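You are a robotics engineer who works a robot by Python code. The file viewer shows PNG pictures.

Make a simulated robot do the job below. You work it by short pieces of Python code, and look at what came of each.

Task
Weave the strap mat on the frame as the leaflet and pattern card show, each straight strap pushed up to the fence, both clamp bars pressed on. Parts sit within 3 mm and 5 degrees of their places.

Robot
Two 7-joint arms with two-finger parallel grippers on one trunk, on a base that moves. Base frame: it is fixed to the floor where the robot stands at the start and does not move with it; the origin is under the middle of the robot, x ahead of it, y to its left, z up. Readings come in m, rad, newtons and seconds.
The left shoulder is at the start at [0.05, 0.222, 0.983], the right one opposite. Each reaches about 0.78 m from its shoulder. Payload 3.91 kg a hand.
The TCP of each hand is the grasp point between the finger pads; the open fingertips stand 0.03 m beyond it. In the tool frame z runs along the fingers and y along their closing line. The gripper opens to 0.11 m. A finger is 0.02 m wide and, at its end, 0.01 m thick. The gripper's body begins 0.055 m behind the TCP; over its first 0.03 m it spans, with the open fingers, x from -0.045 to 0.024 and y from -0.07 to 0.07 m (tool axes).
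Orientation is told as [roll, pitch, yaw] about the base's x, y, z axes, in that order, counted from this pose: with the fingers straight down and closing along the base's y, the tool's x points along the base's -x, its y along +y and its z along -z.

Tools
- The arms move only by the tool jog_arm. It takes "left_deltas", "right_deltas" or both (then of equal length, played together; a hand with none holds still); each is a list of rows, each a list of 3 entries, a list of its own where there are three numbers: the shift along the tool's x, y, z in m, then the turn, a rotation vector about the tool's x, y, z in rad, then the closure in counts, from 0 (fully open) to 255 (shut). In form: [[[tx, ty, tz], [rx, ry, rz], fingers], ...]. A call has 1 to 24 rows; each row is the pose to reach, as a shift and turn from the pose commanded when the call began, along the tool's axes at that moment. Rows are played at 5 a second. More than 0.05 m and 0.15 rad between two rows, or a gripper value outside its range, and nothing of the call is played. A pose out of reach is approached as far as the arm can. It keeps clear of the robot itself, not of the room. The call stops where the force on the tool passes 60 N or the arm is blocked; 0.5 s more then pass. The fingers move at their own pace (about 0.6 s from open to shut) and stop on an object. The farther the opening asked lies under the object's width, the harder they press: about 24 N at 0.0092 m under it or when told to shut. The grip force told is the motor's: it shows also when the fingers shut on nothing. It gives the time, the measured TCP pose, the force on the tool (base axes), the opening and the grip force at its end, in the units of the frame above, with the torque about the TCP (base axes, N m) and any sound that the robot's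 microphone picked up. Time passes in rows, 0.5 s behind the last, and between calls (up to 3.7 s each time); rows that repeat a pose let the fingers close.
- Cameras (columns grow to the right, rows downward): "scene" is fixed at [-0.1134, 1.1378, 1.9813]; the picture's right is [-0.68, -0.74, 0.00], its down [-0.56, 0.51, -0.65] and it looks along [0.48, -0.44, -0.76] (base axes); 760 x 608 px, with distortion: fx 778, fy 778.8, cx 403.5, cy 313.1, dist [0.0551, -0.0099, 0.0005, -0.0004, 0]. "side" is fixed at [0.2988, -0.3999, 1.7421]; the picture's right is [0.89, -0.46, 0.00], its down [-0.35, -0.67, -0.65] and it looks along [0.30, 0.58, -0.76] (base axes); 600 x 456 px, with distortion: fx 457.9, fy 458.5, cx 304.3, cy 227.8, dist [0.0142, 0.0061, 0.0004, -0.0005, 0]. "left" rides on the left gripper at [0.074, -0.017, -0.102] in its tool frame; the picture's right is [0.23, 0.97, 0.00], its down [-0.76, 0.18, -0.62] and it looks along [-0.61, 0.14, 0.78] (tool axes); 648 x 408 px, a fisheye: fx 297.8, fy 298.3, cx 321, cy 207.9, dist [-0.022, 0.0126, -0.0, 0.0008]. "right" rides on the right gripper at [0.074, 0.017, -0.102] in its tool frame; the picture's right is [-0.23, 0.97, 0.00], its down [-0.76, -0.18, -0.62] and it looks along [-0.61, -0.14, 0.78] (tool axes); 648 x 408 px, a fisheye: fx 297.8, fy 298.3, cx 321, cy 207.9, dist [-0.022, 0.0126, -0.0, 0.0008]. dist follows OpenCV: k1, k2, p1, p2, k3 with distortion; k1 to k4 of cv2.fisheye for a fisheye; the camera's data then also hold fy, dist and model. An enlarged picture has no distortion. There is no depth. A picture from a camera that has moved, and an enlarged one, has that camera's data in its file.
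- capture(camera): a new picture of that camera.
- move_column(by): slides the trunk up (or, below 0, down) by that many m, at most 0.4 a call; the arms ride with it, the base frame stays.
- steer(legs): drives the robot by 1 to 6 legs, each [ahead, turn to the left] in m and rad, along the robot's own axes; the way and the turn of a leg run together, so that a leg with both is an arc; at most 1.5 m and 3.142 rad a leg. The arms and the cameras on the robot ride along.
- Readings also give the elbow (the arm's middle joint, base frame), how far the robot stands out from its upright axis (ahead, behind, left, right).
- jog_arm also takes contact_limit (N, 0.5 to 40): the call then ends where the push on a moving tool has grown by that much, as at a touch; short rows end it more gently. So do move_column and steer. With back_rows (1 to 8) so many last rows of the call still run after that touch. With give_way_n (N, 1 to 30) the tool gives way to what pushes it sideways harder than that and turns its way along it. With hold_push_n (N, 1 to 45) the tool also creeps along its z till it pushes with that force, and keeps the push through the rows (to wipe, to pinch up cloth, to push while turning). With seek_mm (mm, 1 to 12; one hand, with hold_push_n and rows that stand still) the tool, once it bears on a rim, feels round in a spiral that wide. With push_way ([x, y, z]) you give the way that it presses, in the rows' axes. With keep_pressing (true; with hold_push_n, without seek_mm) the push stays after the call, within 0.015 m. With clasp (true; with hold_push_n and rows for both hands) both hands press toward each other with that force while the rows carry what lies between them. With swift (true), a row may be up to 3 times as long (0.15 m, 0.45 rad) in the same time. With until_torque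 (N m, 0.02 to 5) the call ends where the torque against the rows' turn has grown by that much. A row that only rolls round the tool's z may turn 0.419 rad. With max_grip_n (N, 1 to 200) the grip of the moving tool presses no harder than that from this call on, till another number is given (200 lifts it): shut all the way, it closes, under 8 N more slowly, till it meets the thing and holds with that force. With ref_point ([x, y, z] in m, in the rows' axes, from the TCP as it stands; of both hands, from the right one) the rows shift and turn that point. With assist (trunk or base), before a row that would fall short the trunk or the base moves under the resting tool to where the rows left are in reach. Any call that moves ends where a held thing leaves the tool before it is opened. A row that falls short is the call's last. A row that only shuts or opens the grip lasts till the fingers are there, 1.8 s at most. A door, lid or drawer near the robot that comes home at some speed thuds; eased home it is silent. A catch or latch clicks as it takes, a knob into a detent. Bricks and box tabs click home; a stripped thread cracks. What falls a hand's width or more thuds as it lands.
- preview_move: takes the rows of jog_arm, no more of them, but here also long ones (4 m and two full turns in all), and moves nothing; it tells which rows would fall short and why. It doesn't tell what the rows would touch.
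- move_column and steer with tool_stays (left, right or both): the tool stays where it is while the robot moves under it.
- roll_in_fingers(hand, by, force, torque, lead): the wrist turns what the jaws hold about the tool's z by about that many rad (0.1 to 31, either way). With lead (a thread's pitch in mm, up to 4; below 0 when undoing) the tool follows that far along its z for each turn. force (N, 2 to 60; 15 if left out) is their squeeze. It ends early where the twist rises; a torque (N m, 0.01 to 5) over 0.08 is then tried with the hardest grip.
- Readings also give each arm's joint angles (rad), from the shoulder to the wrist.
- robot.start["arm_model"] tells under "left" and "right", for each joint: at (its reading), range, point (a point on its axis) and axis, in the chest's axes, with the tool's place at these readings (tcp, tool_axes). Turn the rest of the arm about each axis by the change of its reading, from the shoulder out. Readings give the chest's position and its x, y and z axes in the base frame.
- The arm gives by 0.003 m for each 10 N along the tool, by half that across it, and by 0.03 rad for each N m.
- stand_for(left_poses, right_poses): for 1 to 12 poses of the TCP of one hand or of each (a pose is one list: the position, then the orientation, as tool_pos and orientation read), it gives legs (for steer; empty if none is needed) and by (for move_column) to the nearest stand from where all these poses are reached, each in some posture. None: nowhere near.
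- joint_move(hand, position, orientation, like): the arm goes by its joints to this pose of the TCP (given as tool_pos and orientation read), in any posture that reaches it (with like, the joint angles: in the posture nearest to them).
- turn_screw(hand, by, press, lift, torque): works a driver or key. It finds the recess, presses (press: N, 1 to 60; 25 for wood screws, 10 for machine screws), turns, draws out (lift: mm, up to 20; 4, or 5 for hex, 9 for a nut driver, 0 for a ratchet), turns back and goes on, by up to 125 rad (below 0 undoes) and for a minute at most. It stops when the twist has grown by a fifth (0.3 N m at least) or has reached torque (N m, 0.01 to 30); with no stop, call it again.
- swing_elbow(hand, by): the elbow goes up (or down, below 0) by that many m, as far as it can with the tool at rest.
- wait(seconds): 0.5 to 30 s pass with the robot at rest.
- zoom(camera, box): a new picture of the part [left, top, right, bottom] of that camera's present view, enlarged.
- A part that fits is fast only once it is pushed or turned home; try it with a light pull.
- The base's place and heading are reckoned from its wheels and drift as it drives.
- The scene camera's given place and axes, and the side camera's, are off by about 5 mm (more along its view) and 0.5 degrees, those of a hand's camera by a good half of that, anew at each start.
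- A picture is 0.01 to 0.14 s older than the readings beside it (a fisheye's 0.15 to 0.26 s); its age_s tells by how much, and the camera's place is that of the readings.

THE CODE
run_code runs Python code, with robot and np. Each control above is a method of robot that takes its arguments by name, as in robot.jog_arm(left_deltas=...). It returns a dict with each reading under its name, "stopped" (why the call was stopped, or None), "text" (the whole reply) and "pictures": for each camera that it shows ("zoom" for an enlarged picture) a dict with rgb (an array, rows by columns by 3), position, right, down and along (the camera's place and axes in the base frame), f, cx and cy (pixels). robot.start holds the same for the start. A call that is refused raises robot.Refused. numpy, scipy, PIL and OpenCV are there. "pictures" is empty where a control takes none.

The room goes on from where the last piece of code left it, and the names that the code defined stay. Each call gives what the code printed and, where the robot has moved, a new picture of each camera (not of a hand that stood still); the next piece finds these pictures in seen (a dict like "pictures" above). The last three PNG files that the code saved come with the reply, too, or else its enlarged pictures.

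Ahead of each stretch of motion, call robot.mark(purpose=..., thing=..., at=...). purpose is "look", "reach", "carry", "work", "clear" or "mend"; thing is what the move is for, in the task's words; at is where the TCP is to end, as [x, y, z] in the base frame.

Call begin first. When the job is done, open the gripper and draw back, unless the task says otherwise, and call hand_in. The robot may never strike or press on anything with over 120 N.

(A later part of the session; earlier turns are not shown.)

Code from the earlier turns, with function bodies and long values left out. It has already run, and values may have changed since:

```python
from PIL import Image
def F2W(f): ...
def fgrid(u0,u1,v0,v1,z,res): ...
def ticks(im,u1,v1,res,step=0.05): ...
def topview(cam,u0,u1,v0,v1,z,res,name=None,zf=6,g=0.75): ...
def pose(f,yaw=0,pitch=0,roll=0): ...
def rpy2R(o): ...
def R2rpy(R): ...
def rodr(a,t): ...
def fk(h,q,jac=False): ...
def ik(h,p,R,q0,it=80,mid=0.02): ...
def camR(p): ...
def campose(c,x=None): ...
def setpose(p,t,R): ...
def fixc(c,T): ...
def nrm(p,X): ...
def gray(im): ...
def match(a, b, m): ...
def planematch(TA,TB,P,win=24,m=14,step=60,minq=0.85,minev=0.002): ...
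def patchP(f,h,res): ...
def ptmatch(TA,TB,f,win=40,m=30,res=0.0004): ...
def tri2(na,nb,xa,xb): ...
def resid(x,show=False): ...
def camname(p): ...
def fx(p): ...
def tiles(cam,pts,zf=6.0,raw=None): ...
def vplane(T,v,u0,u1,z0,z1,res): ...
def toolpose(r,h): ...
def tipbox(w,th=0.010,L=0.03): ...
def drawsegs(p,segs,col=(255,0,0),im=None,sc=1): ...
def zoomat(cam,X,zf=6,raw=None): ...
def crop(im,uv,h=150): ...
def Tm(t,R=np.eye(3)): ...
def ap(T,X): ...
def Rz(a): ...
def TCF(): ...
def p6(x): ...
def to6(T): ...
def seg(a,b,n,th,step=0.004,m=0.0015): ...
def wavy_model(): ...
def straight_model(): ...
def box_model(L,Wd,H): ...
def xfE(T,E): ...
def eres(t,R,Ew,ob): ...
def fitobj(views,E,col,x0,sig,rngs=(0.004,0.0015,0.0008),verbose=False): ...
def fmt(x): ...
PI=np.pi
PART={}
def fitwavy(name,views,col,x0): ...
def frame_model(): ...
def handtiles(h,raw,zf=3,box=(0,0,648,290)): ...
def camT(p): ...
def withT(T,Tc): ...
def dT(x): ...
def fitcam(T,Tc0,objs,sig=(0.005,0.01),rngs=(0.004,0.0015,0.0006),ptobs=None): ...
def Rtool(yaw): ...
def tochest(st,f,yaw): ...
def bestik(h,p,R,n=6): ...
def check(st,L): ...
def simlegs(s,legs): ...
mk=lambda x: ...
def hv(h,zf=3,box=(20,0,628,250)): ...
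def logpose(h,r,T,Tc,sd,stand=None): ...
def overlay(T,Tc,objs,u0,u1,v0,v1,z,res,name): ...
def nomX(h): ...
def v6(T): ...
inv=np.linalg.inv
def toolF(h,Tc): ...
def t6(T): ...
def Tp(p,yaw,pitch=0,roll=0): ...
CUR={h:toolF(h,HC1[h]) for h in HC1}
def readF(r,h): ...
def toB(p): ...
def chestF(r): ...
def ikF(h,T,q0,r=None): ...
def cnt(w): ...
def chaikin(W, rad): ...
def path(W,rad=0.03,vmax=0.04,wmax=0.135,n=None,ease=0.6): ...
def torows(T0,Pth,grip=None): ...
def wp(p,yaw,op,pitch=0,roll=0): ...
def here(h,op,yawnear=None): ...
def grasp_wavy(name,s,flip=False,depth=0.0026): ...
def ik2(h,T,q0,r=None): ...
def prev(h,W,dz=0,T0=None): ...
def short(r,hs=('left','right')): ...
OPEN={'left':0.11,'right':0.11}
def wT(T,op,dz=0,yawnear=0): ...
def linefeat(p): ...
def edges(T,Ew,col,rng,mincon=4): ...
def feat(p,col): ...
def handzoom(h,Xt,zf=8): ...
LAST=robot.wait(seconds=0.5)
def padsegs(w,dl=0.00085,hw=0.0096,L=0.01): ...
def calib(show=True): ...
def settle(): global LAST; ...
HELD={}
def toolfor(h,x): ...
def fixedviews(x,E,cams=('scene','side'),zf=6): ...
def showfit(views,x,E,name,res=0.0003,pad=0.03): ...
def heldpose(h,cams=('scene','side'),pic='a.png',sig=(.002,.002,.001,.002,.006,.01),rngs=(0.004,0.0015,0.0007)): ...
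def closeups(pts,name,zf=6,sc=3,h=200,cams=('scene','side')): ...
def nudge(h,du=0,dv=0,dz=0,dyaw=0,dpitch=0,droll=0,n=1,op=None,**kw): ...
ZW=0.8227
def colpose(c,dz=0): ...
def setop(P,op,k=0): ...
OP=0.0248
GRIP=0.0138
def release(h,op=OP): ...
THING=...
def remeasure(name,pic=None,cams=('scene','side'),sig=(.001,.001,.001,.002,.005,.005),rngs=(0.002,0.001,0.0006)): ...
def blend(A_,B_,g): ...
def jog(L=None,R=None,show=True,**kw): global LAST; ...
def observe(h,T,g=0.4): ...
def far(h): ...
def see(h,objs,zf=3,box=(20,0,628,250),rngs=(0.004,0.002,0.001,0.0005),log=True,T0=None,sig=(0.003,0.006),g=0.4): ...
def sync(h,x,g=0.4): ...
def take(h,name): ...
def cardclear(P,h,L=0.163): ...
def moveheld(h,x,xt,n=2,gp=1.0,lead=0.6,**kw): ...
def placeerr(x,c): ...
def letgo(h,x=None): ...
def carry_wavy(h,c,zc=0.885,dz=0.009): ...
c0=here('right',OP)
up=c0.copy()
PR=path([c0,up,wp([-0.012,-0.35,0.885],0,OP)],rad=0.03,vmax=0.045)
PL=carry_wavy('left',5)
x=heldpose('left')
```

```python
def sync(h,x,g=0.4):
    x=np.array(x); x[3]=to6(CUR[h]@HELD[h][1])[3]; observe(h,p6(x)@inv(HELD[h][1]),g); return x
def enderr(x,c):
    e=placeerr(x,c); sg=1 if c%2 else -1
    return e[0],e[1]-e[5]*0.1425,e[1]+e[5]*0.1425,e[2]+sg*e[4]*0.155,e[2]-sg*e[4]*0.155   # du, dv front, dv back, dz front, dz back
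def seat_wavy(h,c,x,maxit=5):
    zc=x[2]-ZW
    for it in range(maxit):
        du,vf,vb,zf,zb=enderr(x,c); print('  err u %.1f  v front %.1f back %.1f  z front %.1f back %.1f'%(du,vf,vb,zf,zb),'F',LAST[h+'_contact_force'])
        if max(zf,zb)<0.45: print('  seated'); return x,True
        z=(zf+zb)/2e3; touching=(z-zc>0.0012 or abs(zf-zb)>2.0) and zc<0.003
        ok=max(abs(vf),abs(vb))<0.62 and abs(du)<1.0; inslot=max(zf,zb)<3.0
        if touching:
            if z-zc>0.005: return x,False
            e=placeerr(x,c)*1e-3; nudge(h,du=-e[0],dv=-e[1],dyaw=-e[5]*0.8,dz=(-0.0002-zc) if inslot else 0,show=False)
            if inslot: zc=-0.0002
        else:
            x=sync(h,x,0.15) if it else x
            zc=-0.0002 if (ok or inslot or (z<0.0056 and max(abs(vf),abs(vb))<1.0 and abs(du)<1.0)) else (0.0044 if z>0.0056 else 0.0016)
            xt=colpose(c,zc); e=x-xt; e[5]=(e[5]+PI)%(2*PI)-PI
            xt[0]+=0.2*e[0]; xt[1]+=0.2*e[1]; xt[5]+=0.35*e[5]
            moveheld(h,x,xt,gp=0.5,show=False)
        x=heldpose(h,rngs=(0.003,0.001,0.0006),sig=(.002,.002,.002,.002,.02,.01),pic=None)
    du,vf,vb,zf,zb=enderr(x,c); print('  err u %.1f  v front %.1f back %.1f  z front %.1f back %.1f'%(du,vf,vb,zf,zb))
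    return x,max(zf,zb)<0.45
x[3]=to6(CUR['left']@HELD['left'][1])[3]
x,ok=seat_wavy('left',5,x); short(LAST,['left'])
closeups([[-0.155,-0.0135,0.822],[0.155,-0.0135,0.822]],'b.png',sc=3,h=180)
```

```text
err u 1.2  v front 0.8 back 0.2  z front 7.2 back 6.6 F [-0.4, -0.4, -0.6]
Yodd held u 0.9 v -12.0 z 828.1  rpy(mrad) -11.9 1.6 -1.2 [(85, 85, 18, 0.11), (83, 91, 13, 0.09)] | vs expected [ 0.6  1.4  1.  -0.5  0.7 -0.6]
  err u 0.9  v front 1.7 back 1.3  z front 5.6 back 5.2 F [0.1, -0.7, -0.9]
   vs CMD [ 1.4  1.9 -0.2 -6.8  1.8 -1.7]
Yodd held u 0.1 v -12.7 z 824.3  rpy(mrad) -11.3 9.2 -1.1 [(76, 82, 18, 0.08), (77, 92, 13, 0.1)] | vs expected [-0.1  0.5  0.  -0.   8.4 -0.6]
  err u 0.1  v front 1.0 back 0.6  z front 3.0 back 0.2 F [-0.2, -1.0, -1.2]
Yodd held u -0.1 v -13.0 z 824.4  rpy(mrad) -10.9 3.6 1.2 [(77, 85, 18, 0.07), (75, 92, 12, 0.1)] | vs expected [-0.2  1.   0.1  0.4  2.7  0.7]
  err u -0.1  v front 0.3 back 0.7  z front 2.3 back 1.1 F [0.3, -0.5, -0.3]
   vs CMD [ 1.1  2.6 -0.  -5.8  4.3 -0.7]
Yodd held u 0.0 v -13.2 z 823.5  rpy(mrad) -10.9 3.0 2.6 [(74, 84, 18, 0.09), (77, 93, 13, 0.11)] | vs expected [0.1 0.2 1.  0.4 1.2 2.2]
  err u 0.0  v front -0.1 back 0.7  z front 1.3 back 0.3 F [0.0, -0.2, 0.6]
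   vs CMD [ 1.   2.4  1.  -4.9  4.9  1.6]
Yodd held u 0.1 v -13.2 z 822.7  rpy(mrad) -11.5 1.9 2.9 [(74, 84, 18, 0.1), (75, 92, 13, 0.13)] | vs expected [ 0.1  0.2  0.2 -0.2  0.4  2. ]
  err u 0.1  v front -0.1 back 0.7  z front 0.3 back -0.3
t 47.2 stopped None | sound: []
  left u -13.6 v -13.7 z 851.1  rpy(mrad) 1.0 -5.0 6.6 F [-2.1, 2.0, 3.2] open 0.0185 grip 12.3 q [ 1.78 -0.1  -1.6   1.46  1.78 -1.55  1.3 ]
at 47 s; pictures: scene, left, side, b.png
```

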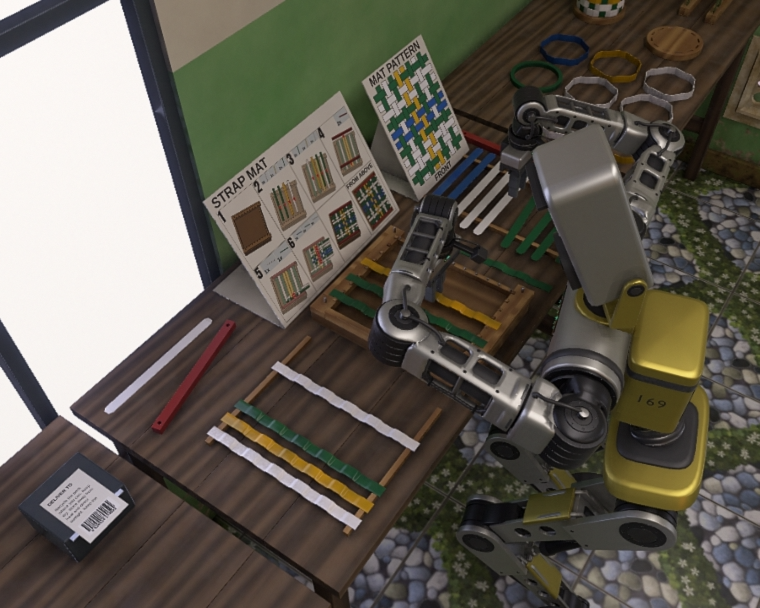

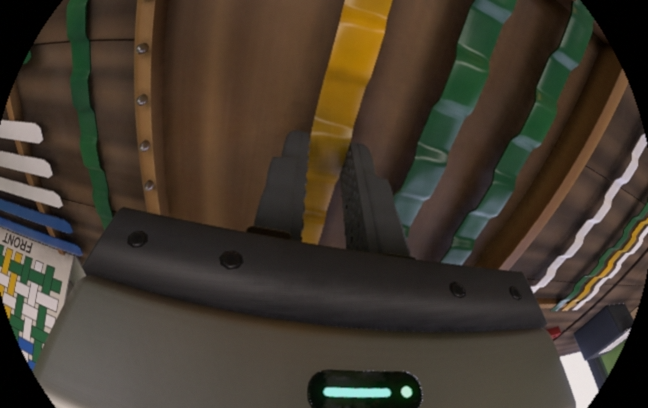

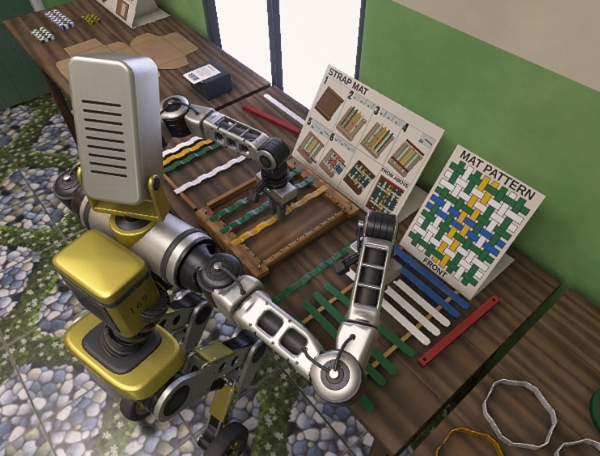

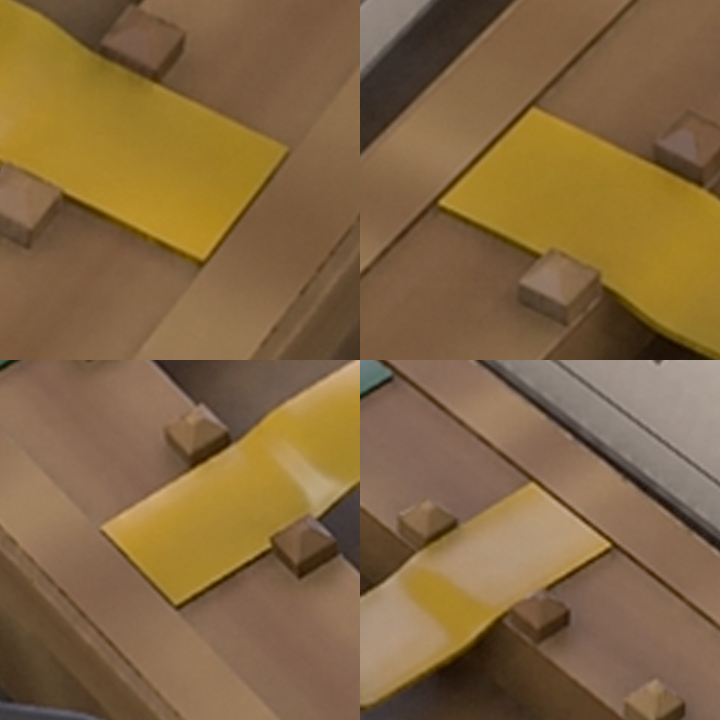

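```python
def leave_to(h,G,hov=0.013,zc=0.888,op=OP,yawnear=0,thing=None):
    far(h); c0=here(h,op,yawnear); up=c0.copy(); up[2]=zc
    return path([c0,up,wT(G,op,zc-0.012-G[2,3],yawnear),wT(G,op,hov,yawnear)],rad=[0.03,0.035],vmax=0.045)
def openup(h,x,op=OP):
    robot.mark(purpose='clear',thing=THING[HELD[h][0]],at=toB(CUR[h][:3,3]+[0,0,0.03]))
    jog(**{h[0].upper():[here(h,op)]},show=False); return letgo(h,x)
def descend(h,G,n=3,yawnear=0):
    c=here(h,OPEN[h],yawnear); e=wT(G,OPEN[h],0,yawnear); e[3]=c[3]+0.5*(e[3]-c[3]); e[4]=c[4]+0.5*(e[4]-c[4])
    P=np.array([e]*n); P[0]=c+(e-c)*0.85; P[:,2]=c[2]+(e[2]-c[2])*np.array({3:[0.35,0.8,1],4:[0.2,0.55,0.85,1]}[n]); return P
openup('left',x)
G=grasp_wavy('Wodd',-0.0135,depth=0.003)
robot.mark(purpose='reach',thing='white wavy strap',at=toB(G[:3,3]))
jog(L=leave_to('left',G)); settle()
remeasure('Yodd')
T,Tc=see('left',['Wodd','Weven','Yeven','Grack','planks','frame'],g=0.7); print(fmt(t6(G)))
```

```text
t 50.3 stopped None | sound: []
  left u -18.2 v 280.2 z 835.0  rpy(mrad) 4.0 -3.0 2.6 F [0.0, 0.2, 0.2] open 0.0244 grip 0.1 q [ 1.74  0.76 -1.64  1.83  1.7  -1.59  0.81]
Yodd lies u 0.4 v -13.4 z 822.8  rpy(mrad) -10.5 0.8 2.0 [(105, 117, 17, 0.09), (104, 110, 12, 0.1)]
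left seen u -19.0 v 279.0 z 835.6  rpy(mrad) 3.5 -2.8 4.9 sd [0.03 0.05 0.03 0.23 0.16 0.1 ] Wodd 66/67 Weven 53/63 Yeven 59/75 Grack 64/76 planks 50/51 frame 7/13
   vs CMD [-0.6 -3.4  2.7  4.5 -2.7  4.8]
u -18.3 v 282.4 z 819.9  rpy(mrad) -1.0 -0.1 0.1
at 51 s; pictures: scene, left, side, 518_zoom.png, 519_zoom.png, 520_zoom.png
```

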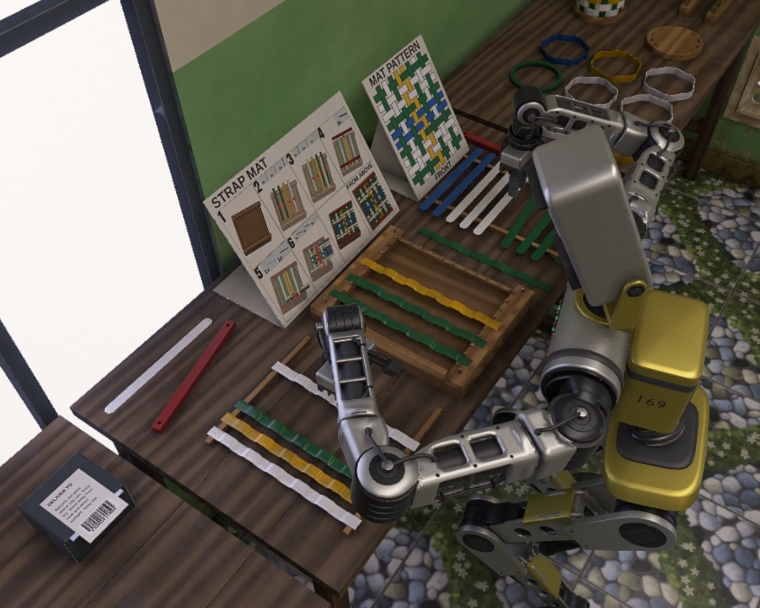

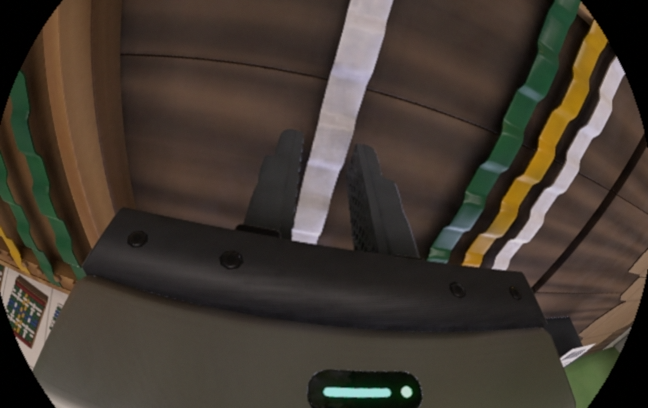

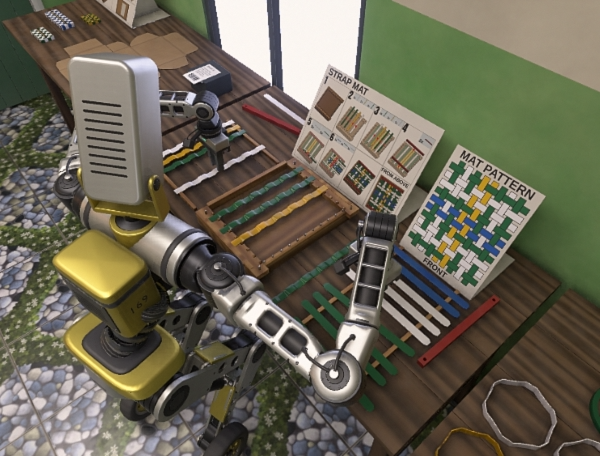

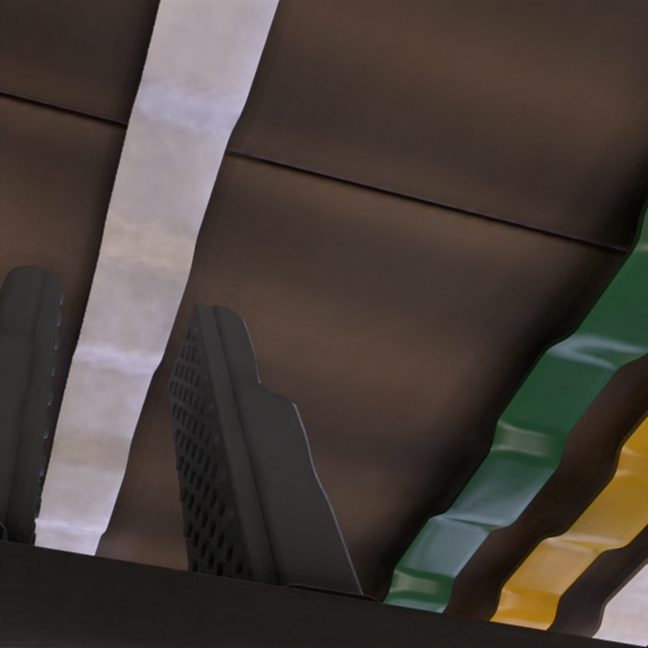

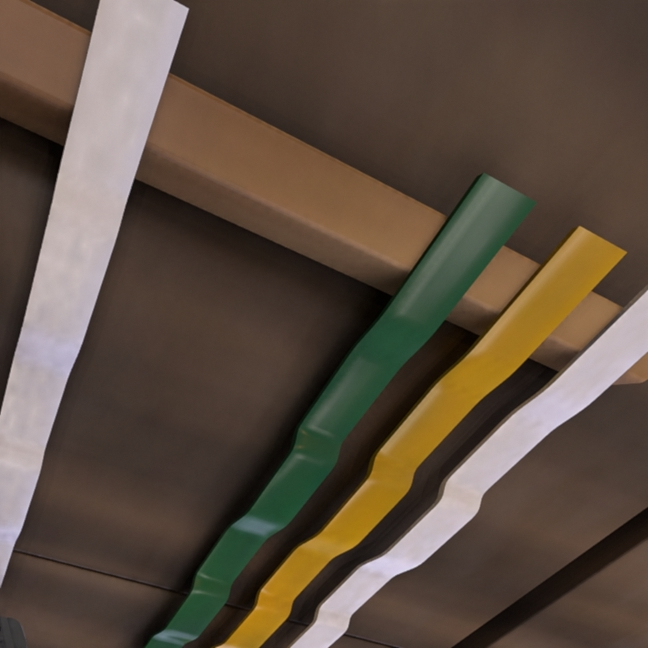

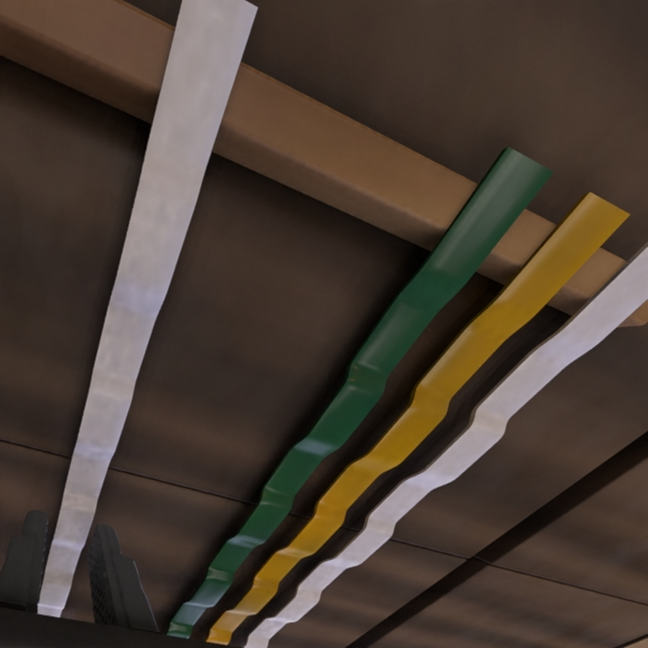

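```python
def blank(): Image.new('RGB',(64,32)).save('a.png')
def seat_wavy(h,c,x,bias=0,maxit=4,fin=-0.0003):
    for it in range(maxit+1):
        du,vf,vb,zf,zb=enderr(x,c); print('  err u %.1f  v front %.1f back %.1f  z front %.1f back %.1f'%(du,vf,vb,zf,zb),'F',LAST[h+'_contact_force'])
        if max(zf,zb)<0.5: print('  seated'); return x,True
        if it==maxit or np.linalg.norm(LAST[h+'_contact_force'])>9: return x,False
        e=placeerr(x,c)*1e-3
        if it==0:
            xt=colpose(c,fin); xt[1]+=bias; xt[5]+=0.3*e[5]
            moveheld(h,x,xt,n=3,gp=0.5,lead=0.34,show=False)
        elif max(zf,zb)<3.0:
            nudge(h,du=-e[0]*(abs(du)>0.5),dv=-e[1]*0.7,dyaw=-e[5]*0.5,dz=-min(e[2],0.001),show=False)
        else:
            hi=vf if zf>zb else vb
            nudge(h,du=-e[0]*0.8,dv=-e[1]-np.sign(hi)*0.0002,dyaw=-e[5]*0.7,show=False)
        x=heldpose(h,rngs=(0.004,0.0015,0.0006),sig=(.002,.002,.003,.002,.02,.01),pic=None)
def pick(h,name,G,yawnear=0,grip=GRIP):
    jog(**{h[0].upper():descend(h,G,yawnear=yawnear)},show=False)
    jog(**{h[0].upper():[here(h,grip,yawnear)]}); take(h,name)
    assert 0.0175<LAST[h+'_opening']<0.0205 and LAST[h+'_grip_force']>5
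pick('left','Wodd',G)
robot.mark(purpose='carry',thing='white wavy strap',at=toB(toolfor('left',colpose(7))[:3,3]))
jog(L=carry_wavy('left',7,dz=0.010)); settle()
x=heldpose('left'); x=sync('left',x); print(placeerr(x,7))
```

```text
t 52.2 stopped None | sound: []
  left u -17.9 v 283.9 z 818.0  rpy(mrad) 4.0 -2.0 -2.4 F [-0.2, 0.0, 0.4] open 0.0186 grip 12.1 q [ 1.7   0.77 -1.65  1.83  1.66 -1.56  0.79]
Wodd in hand u -13.5 v -0.1 z 29.2  rpy(mrad) 2.2 1.3 0.0
t 55.2 stopped None | sound: []
  left u -13.0 v -66.3 z 859.8  rpy(mrad) 4.0 -2.0 -2.4 F [-1.4, -0.6, 0.1] open 0.0186 grip 12.0 q [ 1.79 -0.28 -1.57  1.28  1.79 -1.57  1.29]
Wodd held u 1.0 v -64.6 z 832.7  rpy(mrad) -2.3 0.1 -5.1 [(52, 86, 18, 0.1), (106, 106, 18, 0.03)] | vs expected [ 1.   2.9 -0.  -2.3  0.1 -5.1]
   vs CMD [ 1.   3.  -0.   0.   0.1 -5.1]
[ 1.   2.9 10.   0.   0.1 -5.1]
at 56 s; pictures: scene, left, side, a.png
```

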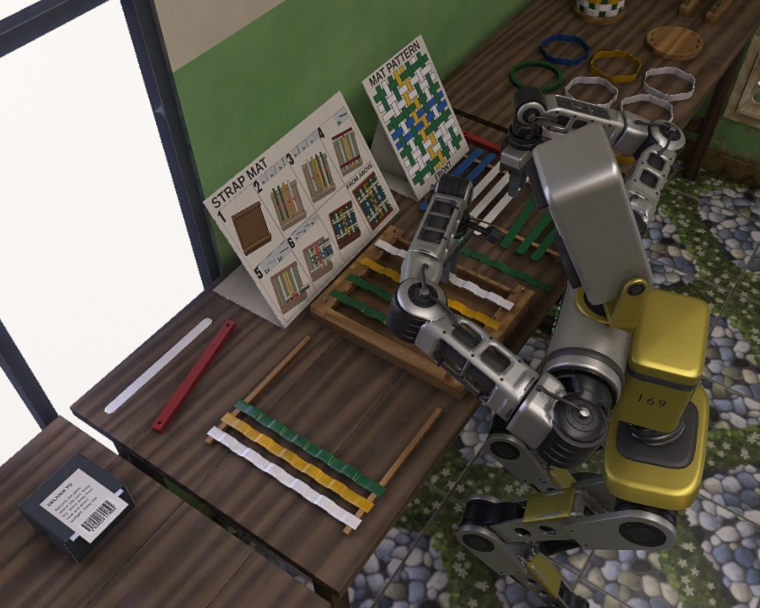

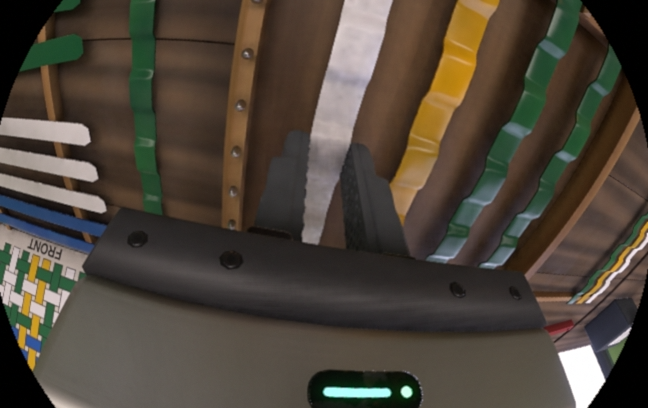

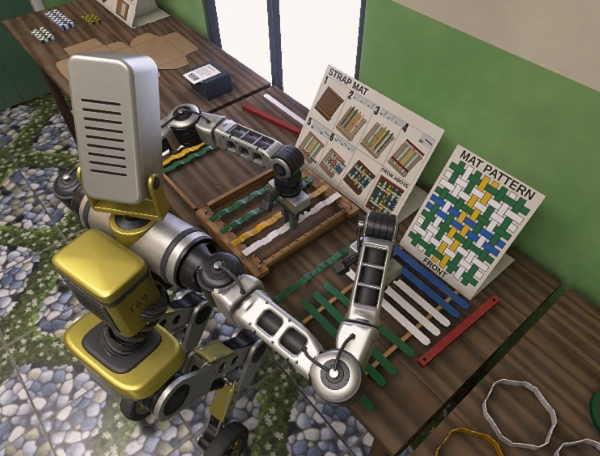

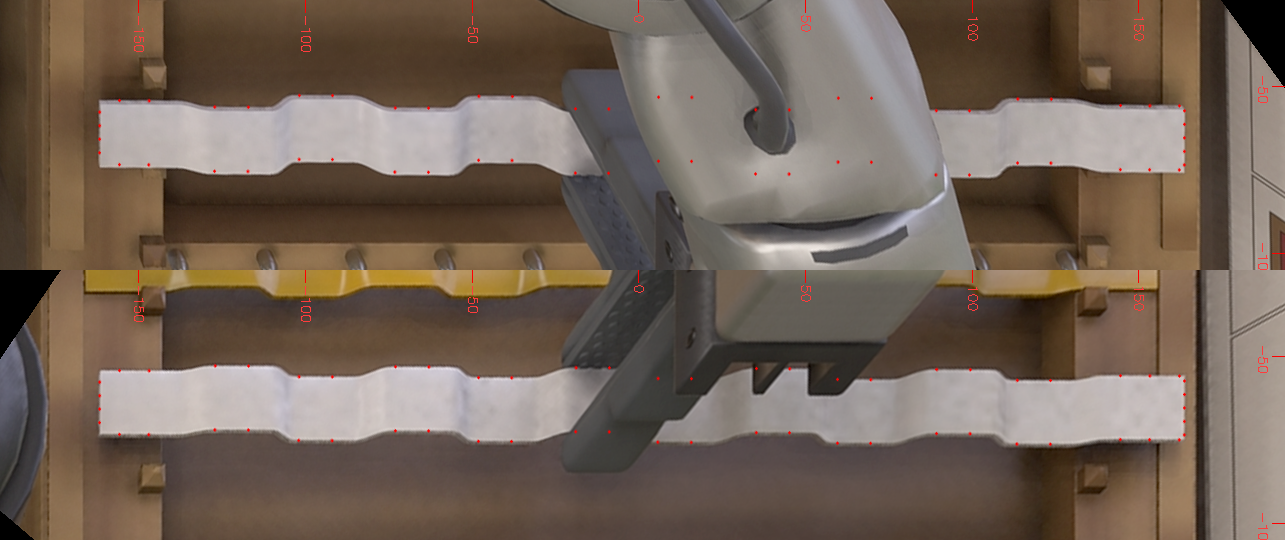

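```python
_edges2=edges
FAR_ONLY=True
def edges(T,Ew,col,rng,mincon=4):
    ob=_edges2(T,Ew,col,rng,mincon)
    if FAR_ONLY and col in 'WYGB' and len(ob) and np.linalg.norm(T[0]['position']-Ew[:,:3].mean(0))>0.8:
        I=ob[:,0].astype(int); d=T[0]['position']-Ew[I,:3]; d/=np.linalg.norm(d,axis=1)[:,None]; c=(d*Ew[I,6:9]).sum(1)
        ob=ob[c<0.33]
    return ob
for n in ('Gslant','Gfar','Yodd','Weven','Yeven','Grack'):
    o=PART[n]; V_=fixedviews(o['x'],o['E']); x_,st=fitobj(V_,o['E'],o['col'],np.r_[o['x'][:3],0,o['x'][4:]],(.001,.001,.001,.0002,.005,.005),rngs=(0.002,0.001,0.0006)); print(n,fmt(x_),st)
def heldpose(h,cams=('scene','side'),pic='a.png',sig=(.002,.002,.001,.002,.006,.01),rngs=(0.004,0.0015,0.0007)):
    name,Toh=HELD[h]; o=PART[name]; x0=to6(CUR[h]@Toh); x0[3]=0; sig=list(sig); sig[3]=0.0002
    V_=fixedviews(x0,o['E'],cams); x,st=fitobj(V_,o['E'],o['col'],x0,sig,rngs=rngs); x[3]=to6(CUR[h]@Toh)[3]; print(name,'held',fmt(x),st)
    if pic: showfit(V_,x,o['E'],pic)
    return x
x=heldpose('left'); x=sync('left',x,0); print(placeerr(x,7))
```

```text
Gslant u 0.6 v 93.8 z 822.9  rpy(mrad) 0.0 0.7 0.0 [(29, 29, 9, 0.02), (46, 46, 15, 0.03)]
Gfar u -0.3 v 40.0 z 822.9  rpy(mrad) -0.0 0.9 -0.8 [(31, 32, 9, 0.08), (45, 45, 18, 0.03)]
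Yodd u 0.4 v -13.5 z 822.9  rpy(mrad) 0.0 0.4 2.3 [(51, 51, 18, 0.03), (43, 48, 9, 0.06)]
Weven u -4.2 v 456.2 z 789.3  rpy(mrad) -0.0 3.6 3142.3 [(118, 118, 18, 0.02), (9, 16, 8, 0.08)]
Yeven u -4.8 v 421.9 z 790.7  rpy(mrad) 0.0 0.1 3141.5 [(87, 87, 18, 0.03), (11, 15, 0, 0.03)]
Grack u -4.7 v 387.0 z 790.7  rpy(mrad) 0.0 -0.4 3140.9 [(68, 68, 18, 0.02), (26, 29, 0, 0.05)]
Wodd held u 0.7 v -65.0 z 833.2  rpy(mrad) 0.0 0.2 -5.0 [(52, 52, 18, 0.02), (59, 59, 18, 0.03)]
   vs CMD [ 0.4  1.4  0.5  0.   0.2 -3. ]
[ 0.7  2.5 10.5  0.   0.2 -5. ]
at 56 s; pictures: a.png
```

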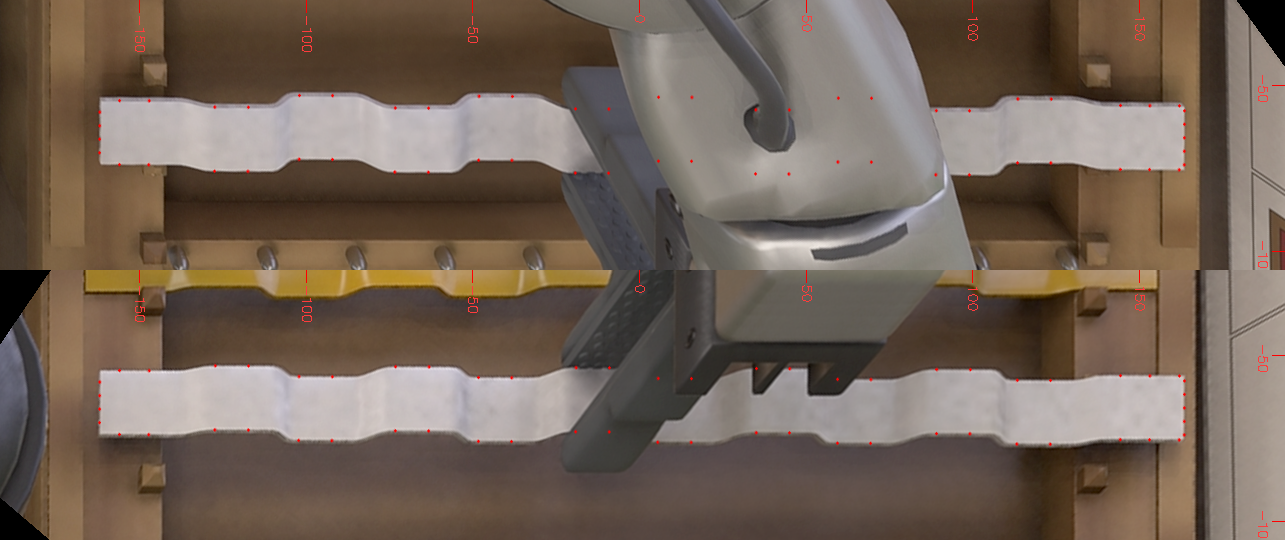

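```python
ZW=0.8229
x,ok=seat_wavy('left',7,x,bias=-0.0005); short(LAST,['left'])
closeups([[-0.155,-0.0675,0.822],[0.155,-0.0675,0.822]],'b.png',sc=3,h=180)
```

```text
err u 0.7  v front 3.2 back 1.8  z front 10.3 back 10.3 F [-0.6, -1.5, 0.6]
Wodd held u 0.0 v -68.1 z 825.1  rpy(mrad) 0.0 14.3 2.3 [(51, 51, 18, 0.05), (57, 57, 18, 0.04)]
  err u 0.0  v front -0.9 back -0.3  z front 4.4 back -0.0 F [0.3, 2.0, 6.6]
Wodd held u -0.5 v -67.7 z 823.9  rpy(mrad) 0.0 6.1 0.1 [(45, 51, 12, 0.03), (59, 59, 18, 0.02)]
  err u -0.5  v front -0.2 back -0.2  z front 1.9 back 0.1 F [0.7, 0.5, 1.8]
Wodd held u -0.3 v -67.5 z 822.9  rpy(mrad) 0.0 0.5 -0.5 [(51, 51, 18, 0.06), (59, 59, 18, 0.05)]
  err u -0.3  v front 0.1 back -0.1  z front 0.1 back -0.1 F [0.3, -0.4, 5.4]
  seated
t 57.3 stopped None | sound: []
  left u -14.3 v -68.3 z 851.9  rpy(mrad) 1.0 -3.0 3.6 F [0.3, -0.4, 5.4] open 0.0186 grip 10.9 q [ 1.78 -0.28 -1.59  1.29  1.78 -1.56  1.3 ]
at 57 s; pictures: scene, left, side, b.png
```

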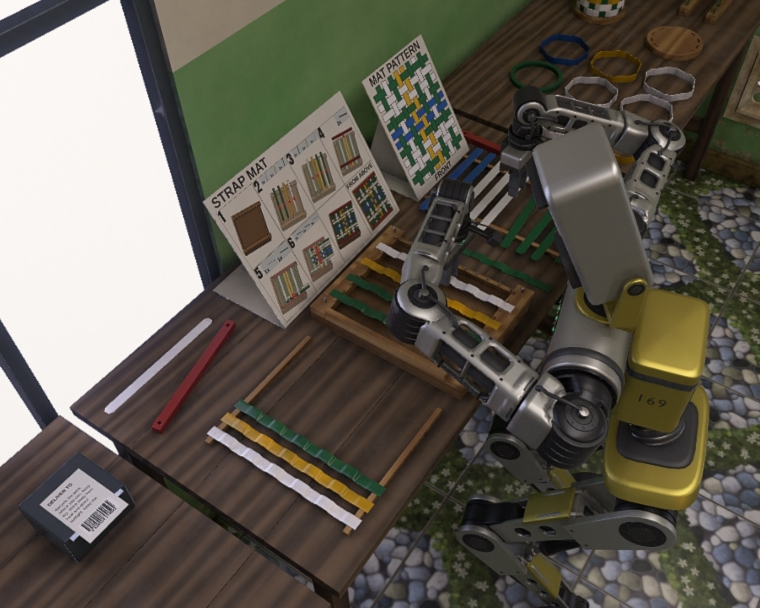

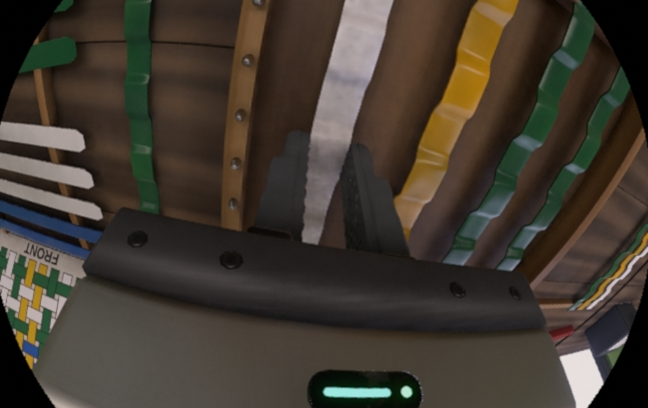

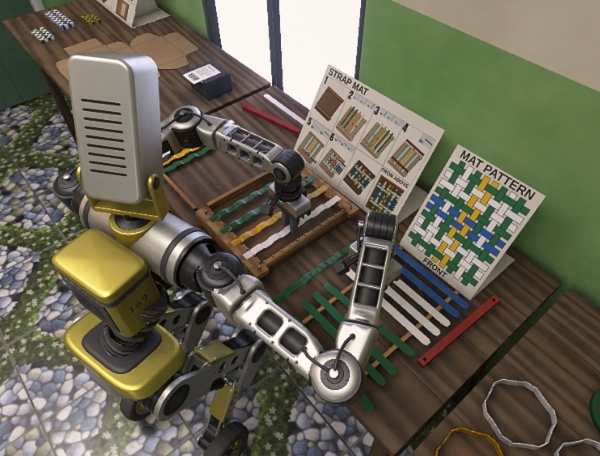

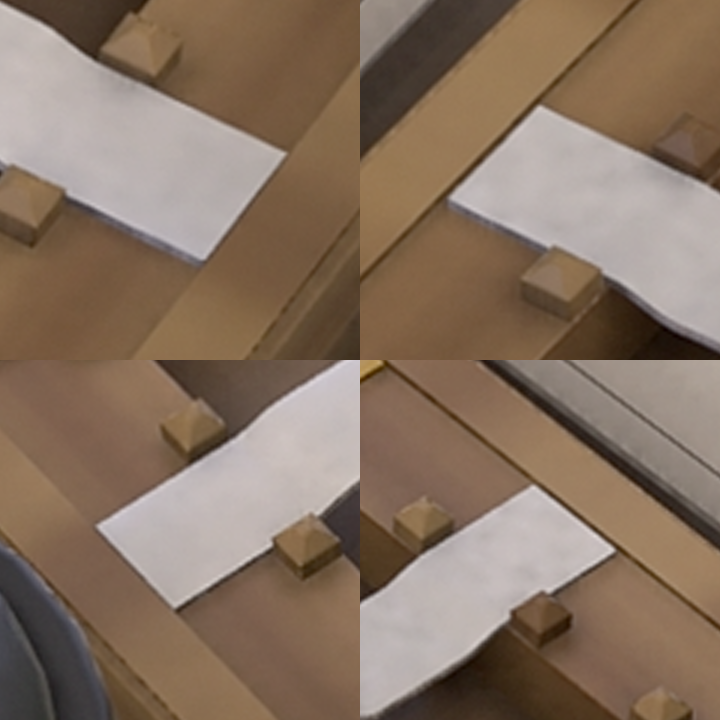

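```python
openup('left',x)
G=grasp_wavy('Weven',-0.0135,flip=True,depth=0.0025); G[1,3]+=0.0004
robot.mark(purpose='reach',thing='white wavy strap',at=toB(G[:3,3]))
jog(L=leave_to('left',G)); settle()
def remeasure(name,pic=None,cams=('scene','side'),sig=(.001,.001,.001,.0002,.005,.005),rngs=(0.002,0.001,0.0006)):
    o=PART[name]; o['x']=np.array(o['x']); o['x'][3]=0; V_=fixedviews(o['x'],o['E'],cams); x,st=fitobj(V_,o['E'],o['col'],o['x'],sig,rngs=rngs); o['x']=x; print(name,'lies',fmt(x),st)
    if pic: showfit(V_,x,o['E'],pic)
remeasure('Wodd','a.png')
T,Tc=see('left',['Weven','Yeven','Grack','planks'],g=0.5); print(fmt(t6(G)))
```

```text
t 61.8 stopped None | sound: []
  left u 6.3 v 459.7 z 831.8  rpy(mrad) 1.0 5.0 0.6 F [-0.6, -0.5, 0.6] open 0.0242 grip 0.0 q [ 1.68  0.94 -1.62  1.42  1.63 -1.63  0.22]
Wodd lies u -0.5 v -67.5 z 822.9  rpy(mrad) -0.0 0.5 -0.6 [(68, 68, 18, 0.04), (68, 68, 18, 0.03)]
left seen u 5.3 v 458.3 z 833.4  rpy(mrad) 1.7 4.1 2.9 sd [0.07 0.12 0.08 0.82 0.43 0.25] Weven 56/57 Yeven 53/53 Grack 60/60 planks 75/76
   vs CMD [-3.5  1.3  0.  -1.1  4.1  3.1]
u 8.8 v 457.1 z 820.4  rpy(mrad) 2.9 -0.0 -0.2
at 62 s; pictures: scene, left, side, a.png
```

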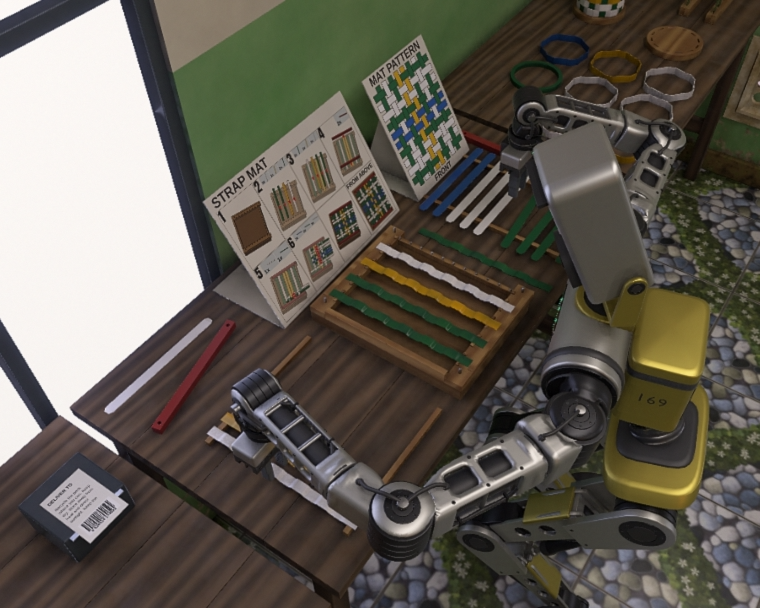

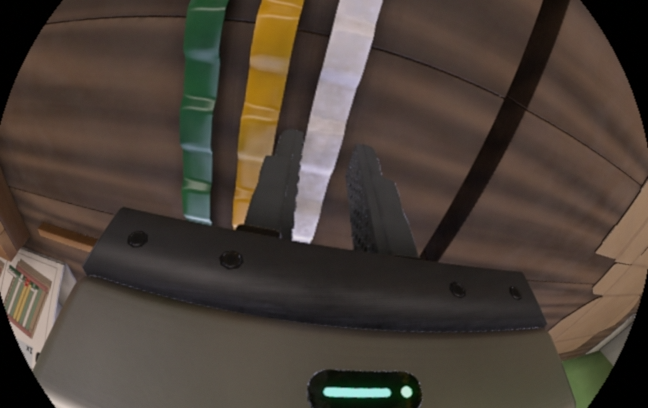

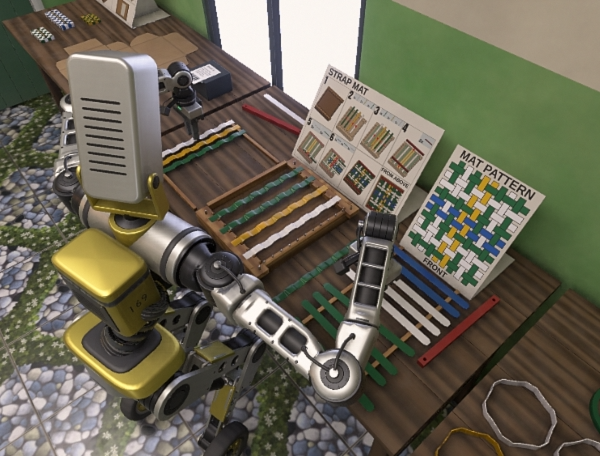

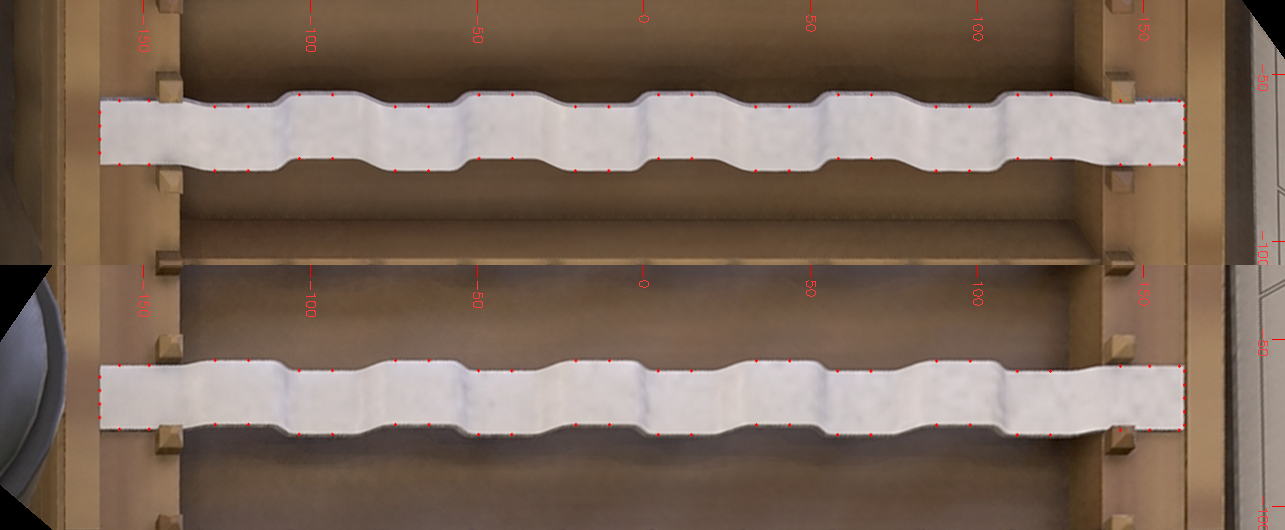

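```python
def descend(h,G,n=3,yawnear=0,gain=0.8):
    c=here(h,OPEN[h],yawnear); e=wT(G,OPEN[h],0,yawnear); e[3:5]=c[3:5]+0.4*(e[3:5]-c[3:5]); e[5]=c[5]+0.6*(e[5]-c[5]); e[:2]=c[:2]+gain*(e[:2]-c[:2])
    P=np.array([e]*n); P[0]=c+(e-c)*0.85; P[:,2]=c[2]+(e[2]-c[2])*np.array({3:[0.35,0.8,1],4:[0.2,0.55,0.85,1]}[n]); return P
def gripcheck(h,name,G,objs,yawnear=0,tol=(0.0016,0.0018,0.0007),grip=GRIP):
    jog(**{h[0].upper():descend(h,G,yawnear=yawnear)},show=False); settle()
    see(h,objs,g=0.3); e=CUR[h][:3,3]-G[:3,3]; print('  grasp err',np.round(e*1e3,1),'F',LAST[h+'_contact_force'])
    if (np.abs(e)>tol).any(): return False
    jog(**{h[0].upper():[here(h,grip,yawnear)]}); take(h,name)
    assert 0.0165<LAST[h+'_opening']<0.0205 and LAST[h+'_grip_force']>4
    return True
ok=gripcheck('left','Weven',G,['Weven','Yeven','Grack','planks']); blank()
if ok:
    robot.mark(purpose='carry',thing='white wavy strap',at=toB(toolfor('left',colpose(2))[:3,3]))
    jog(L=carry_wavy('left',2,dz=0.011)); settle()
    x=heldpose('left'); x=sync('left',x); print(placeerr(x,2))
```

```text
left seen u 8.9 v 455.9 z 820.6  rpy(mrad) 2.1 4.5 2.7 sd [0.06 0.11 0.08 0.8  0.42 0.25] Weven 56/57 Yeven 48/48 Grack 54/54 planks 70/73
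   vs CMD [-0.9 -0.8  0.2 -0.7  4.1  3.2]
  grasp err [ 0.1 -1.2  0.2] F [0.0, -0.3, 0.2]
t 64.2 stopped None | sound: []
  left u 8.1 v 456.9 z 819.8  rpy(mrad) 6.0 -2.0 4.6 F [-0.6, 0.4, 0.5] open 0.0181 grip 11.8 q [ 1.66  0.94 -1.62  1.43  1.61 -1.6   0.23]
Weven in hand u 13.5 v 0.8 z 30.0  rpy(mrad) 0.8 4.5 -3138.7
t 67.4 stopped None | sound: []
  left u 14.6 v 65.8 z 861.7  rpy(mrad) 3.0 3.0 4.6 F [-0.8, 0.1, 0.3] open 0.0181 grip 12.5 q [ 1.75  0.11 -1.57  1.52  1.75 -1.61  1.15]
Weven held u 0.2 v 66.4 z 833.6  rpy(mrad) 0.0 -2.7 3141.7 [(53, 53, 18, 0.02), (62, 62, 18, 0.02)]
   vs CMD [ 0.3 -1.1 -0.3 -0.   2.7  0.1]
[ 0.2 -1.1 10.7  0.  -2.7  0.1]
at 68 s; pictures: scene, left, side, a.png
```

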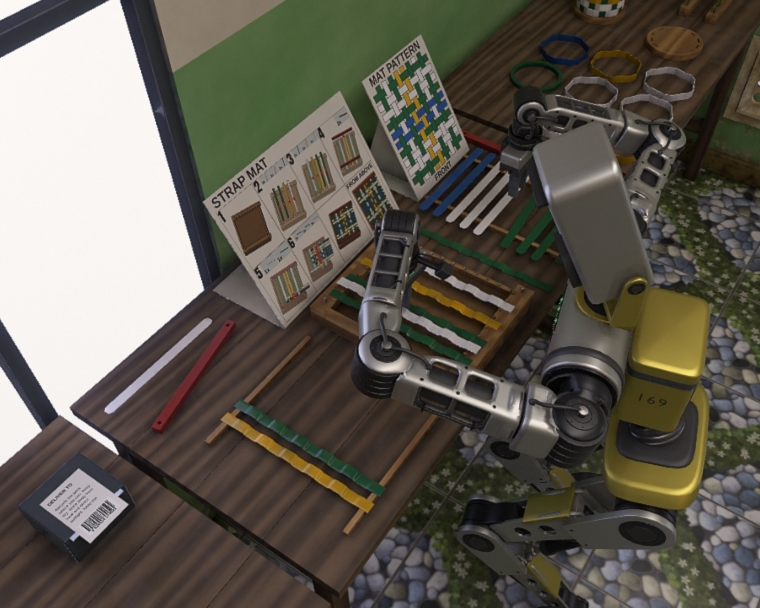

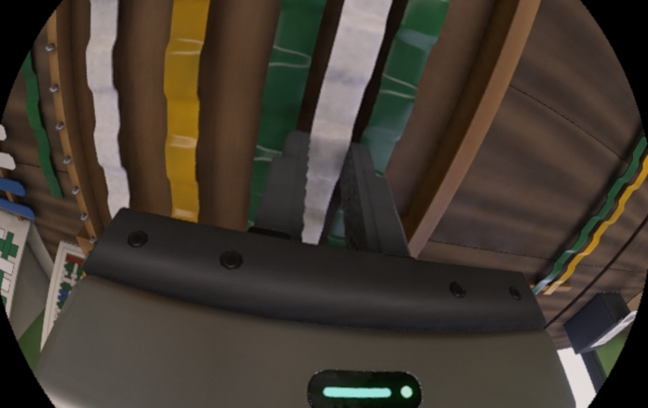

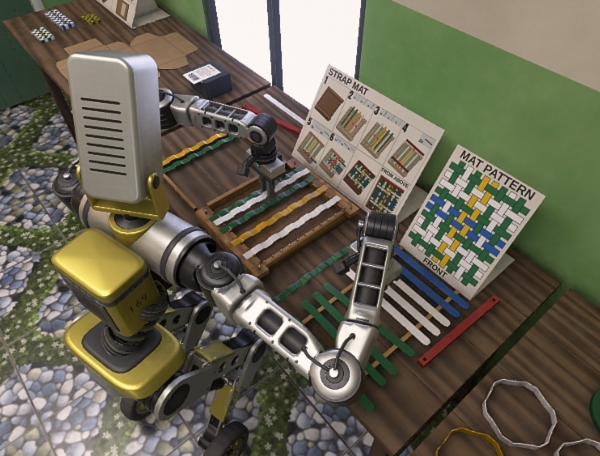

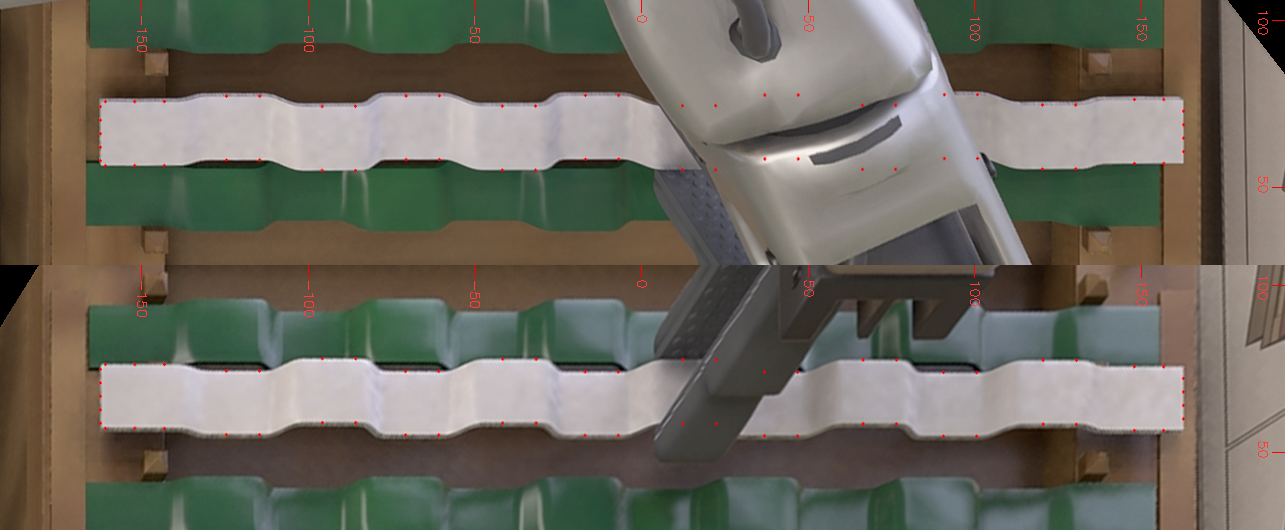

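```python
x,ok=seat_wavy('left',2,x,bias=-0.0007,fin=-0.0001); short(LAST,['left'])
closeups([[-0.155,0.0675,0.822],[0.155,0.0675,0.822],[0.0135,0.0675,0.824]],'b.png',sc=3,h=180)
```

```text
err u 0.2  v front -1.1 back -1.1  z front 11.1 back 10.3 F [-0.2, 0.6, 0.5]
Weven held u 0.3 v 68.0 z 824.0  rpy(mrad) 0.0 -1.6 -3142.0 [(53, 54, 18, 0.03), (62, 62, 18, 0.03)]
  err u 0.3  v front 0.6 back 0.4  z front 1.3 back 0.9 F [1.7, 0.2, 3.2]
Weven held u 0.3 v 68.1 z 823.0  rpy(mrad) 0.0 -1.2 -3141.9 [(53, 53, 18, 0.05), (62, 62, 18, 0.04)]
  err u 0.3  v front 0.6 back 0.6  z front 0.3 back -0.1 F [0.2, -0.3, 5.1]
  seated
t 69.1 stopped None | sound: []
  left u 13.7 v 68.0 z 852.7  rpy(mrad) 3.0 1.0 2.6 F [0.2, -0.3, 5.1] open 0.0181 grip 11.7 q [ 1.73  0.12 -1.58  1.53  1.73 -1.59  1.15]
at 69 s; pictures: scene, left, side, b.png
```

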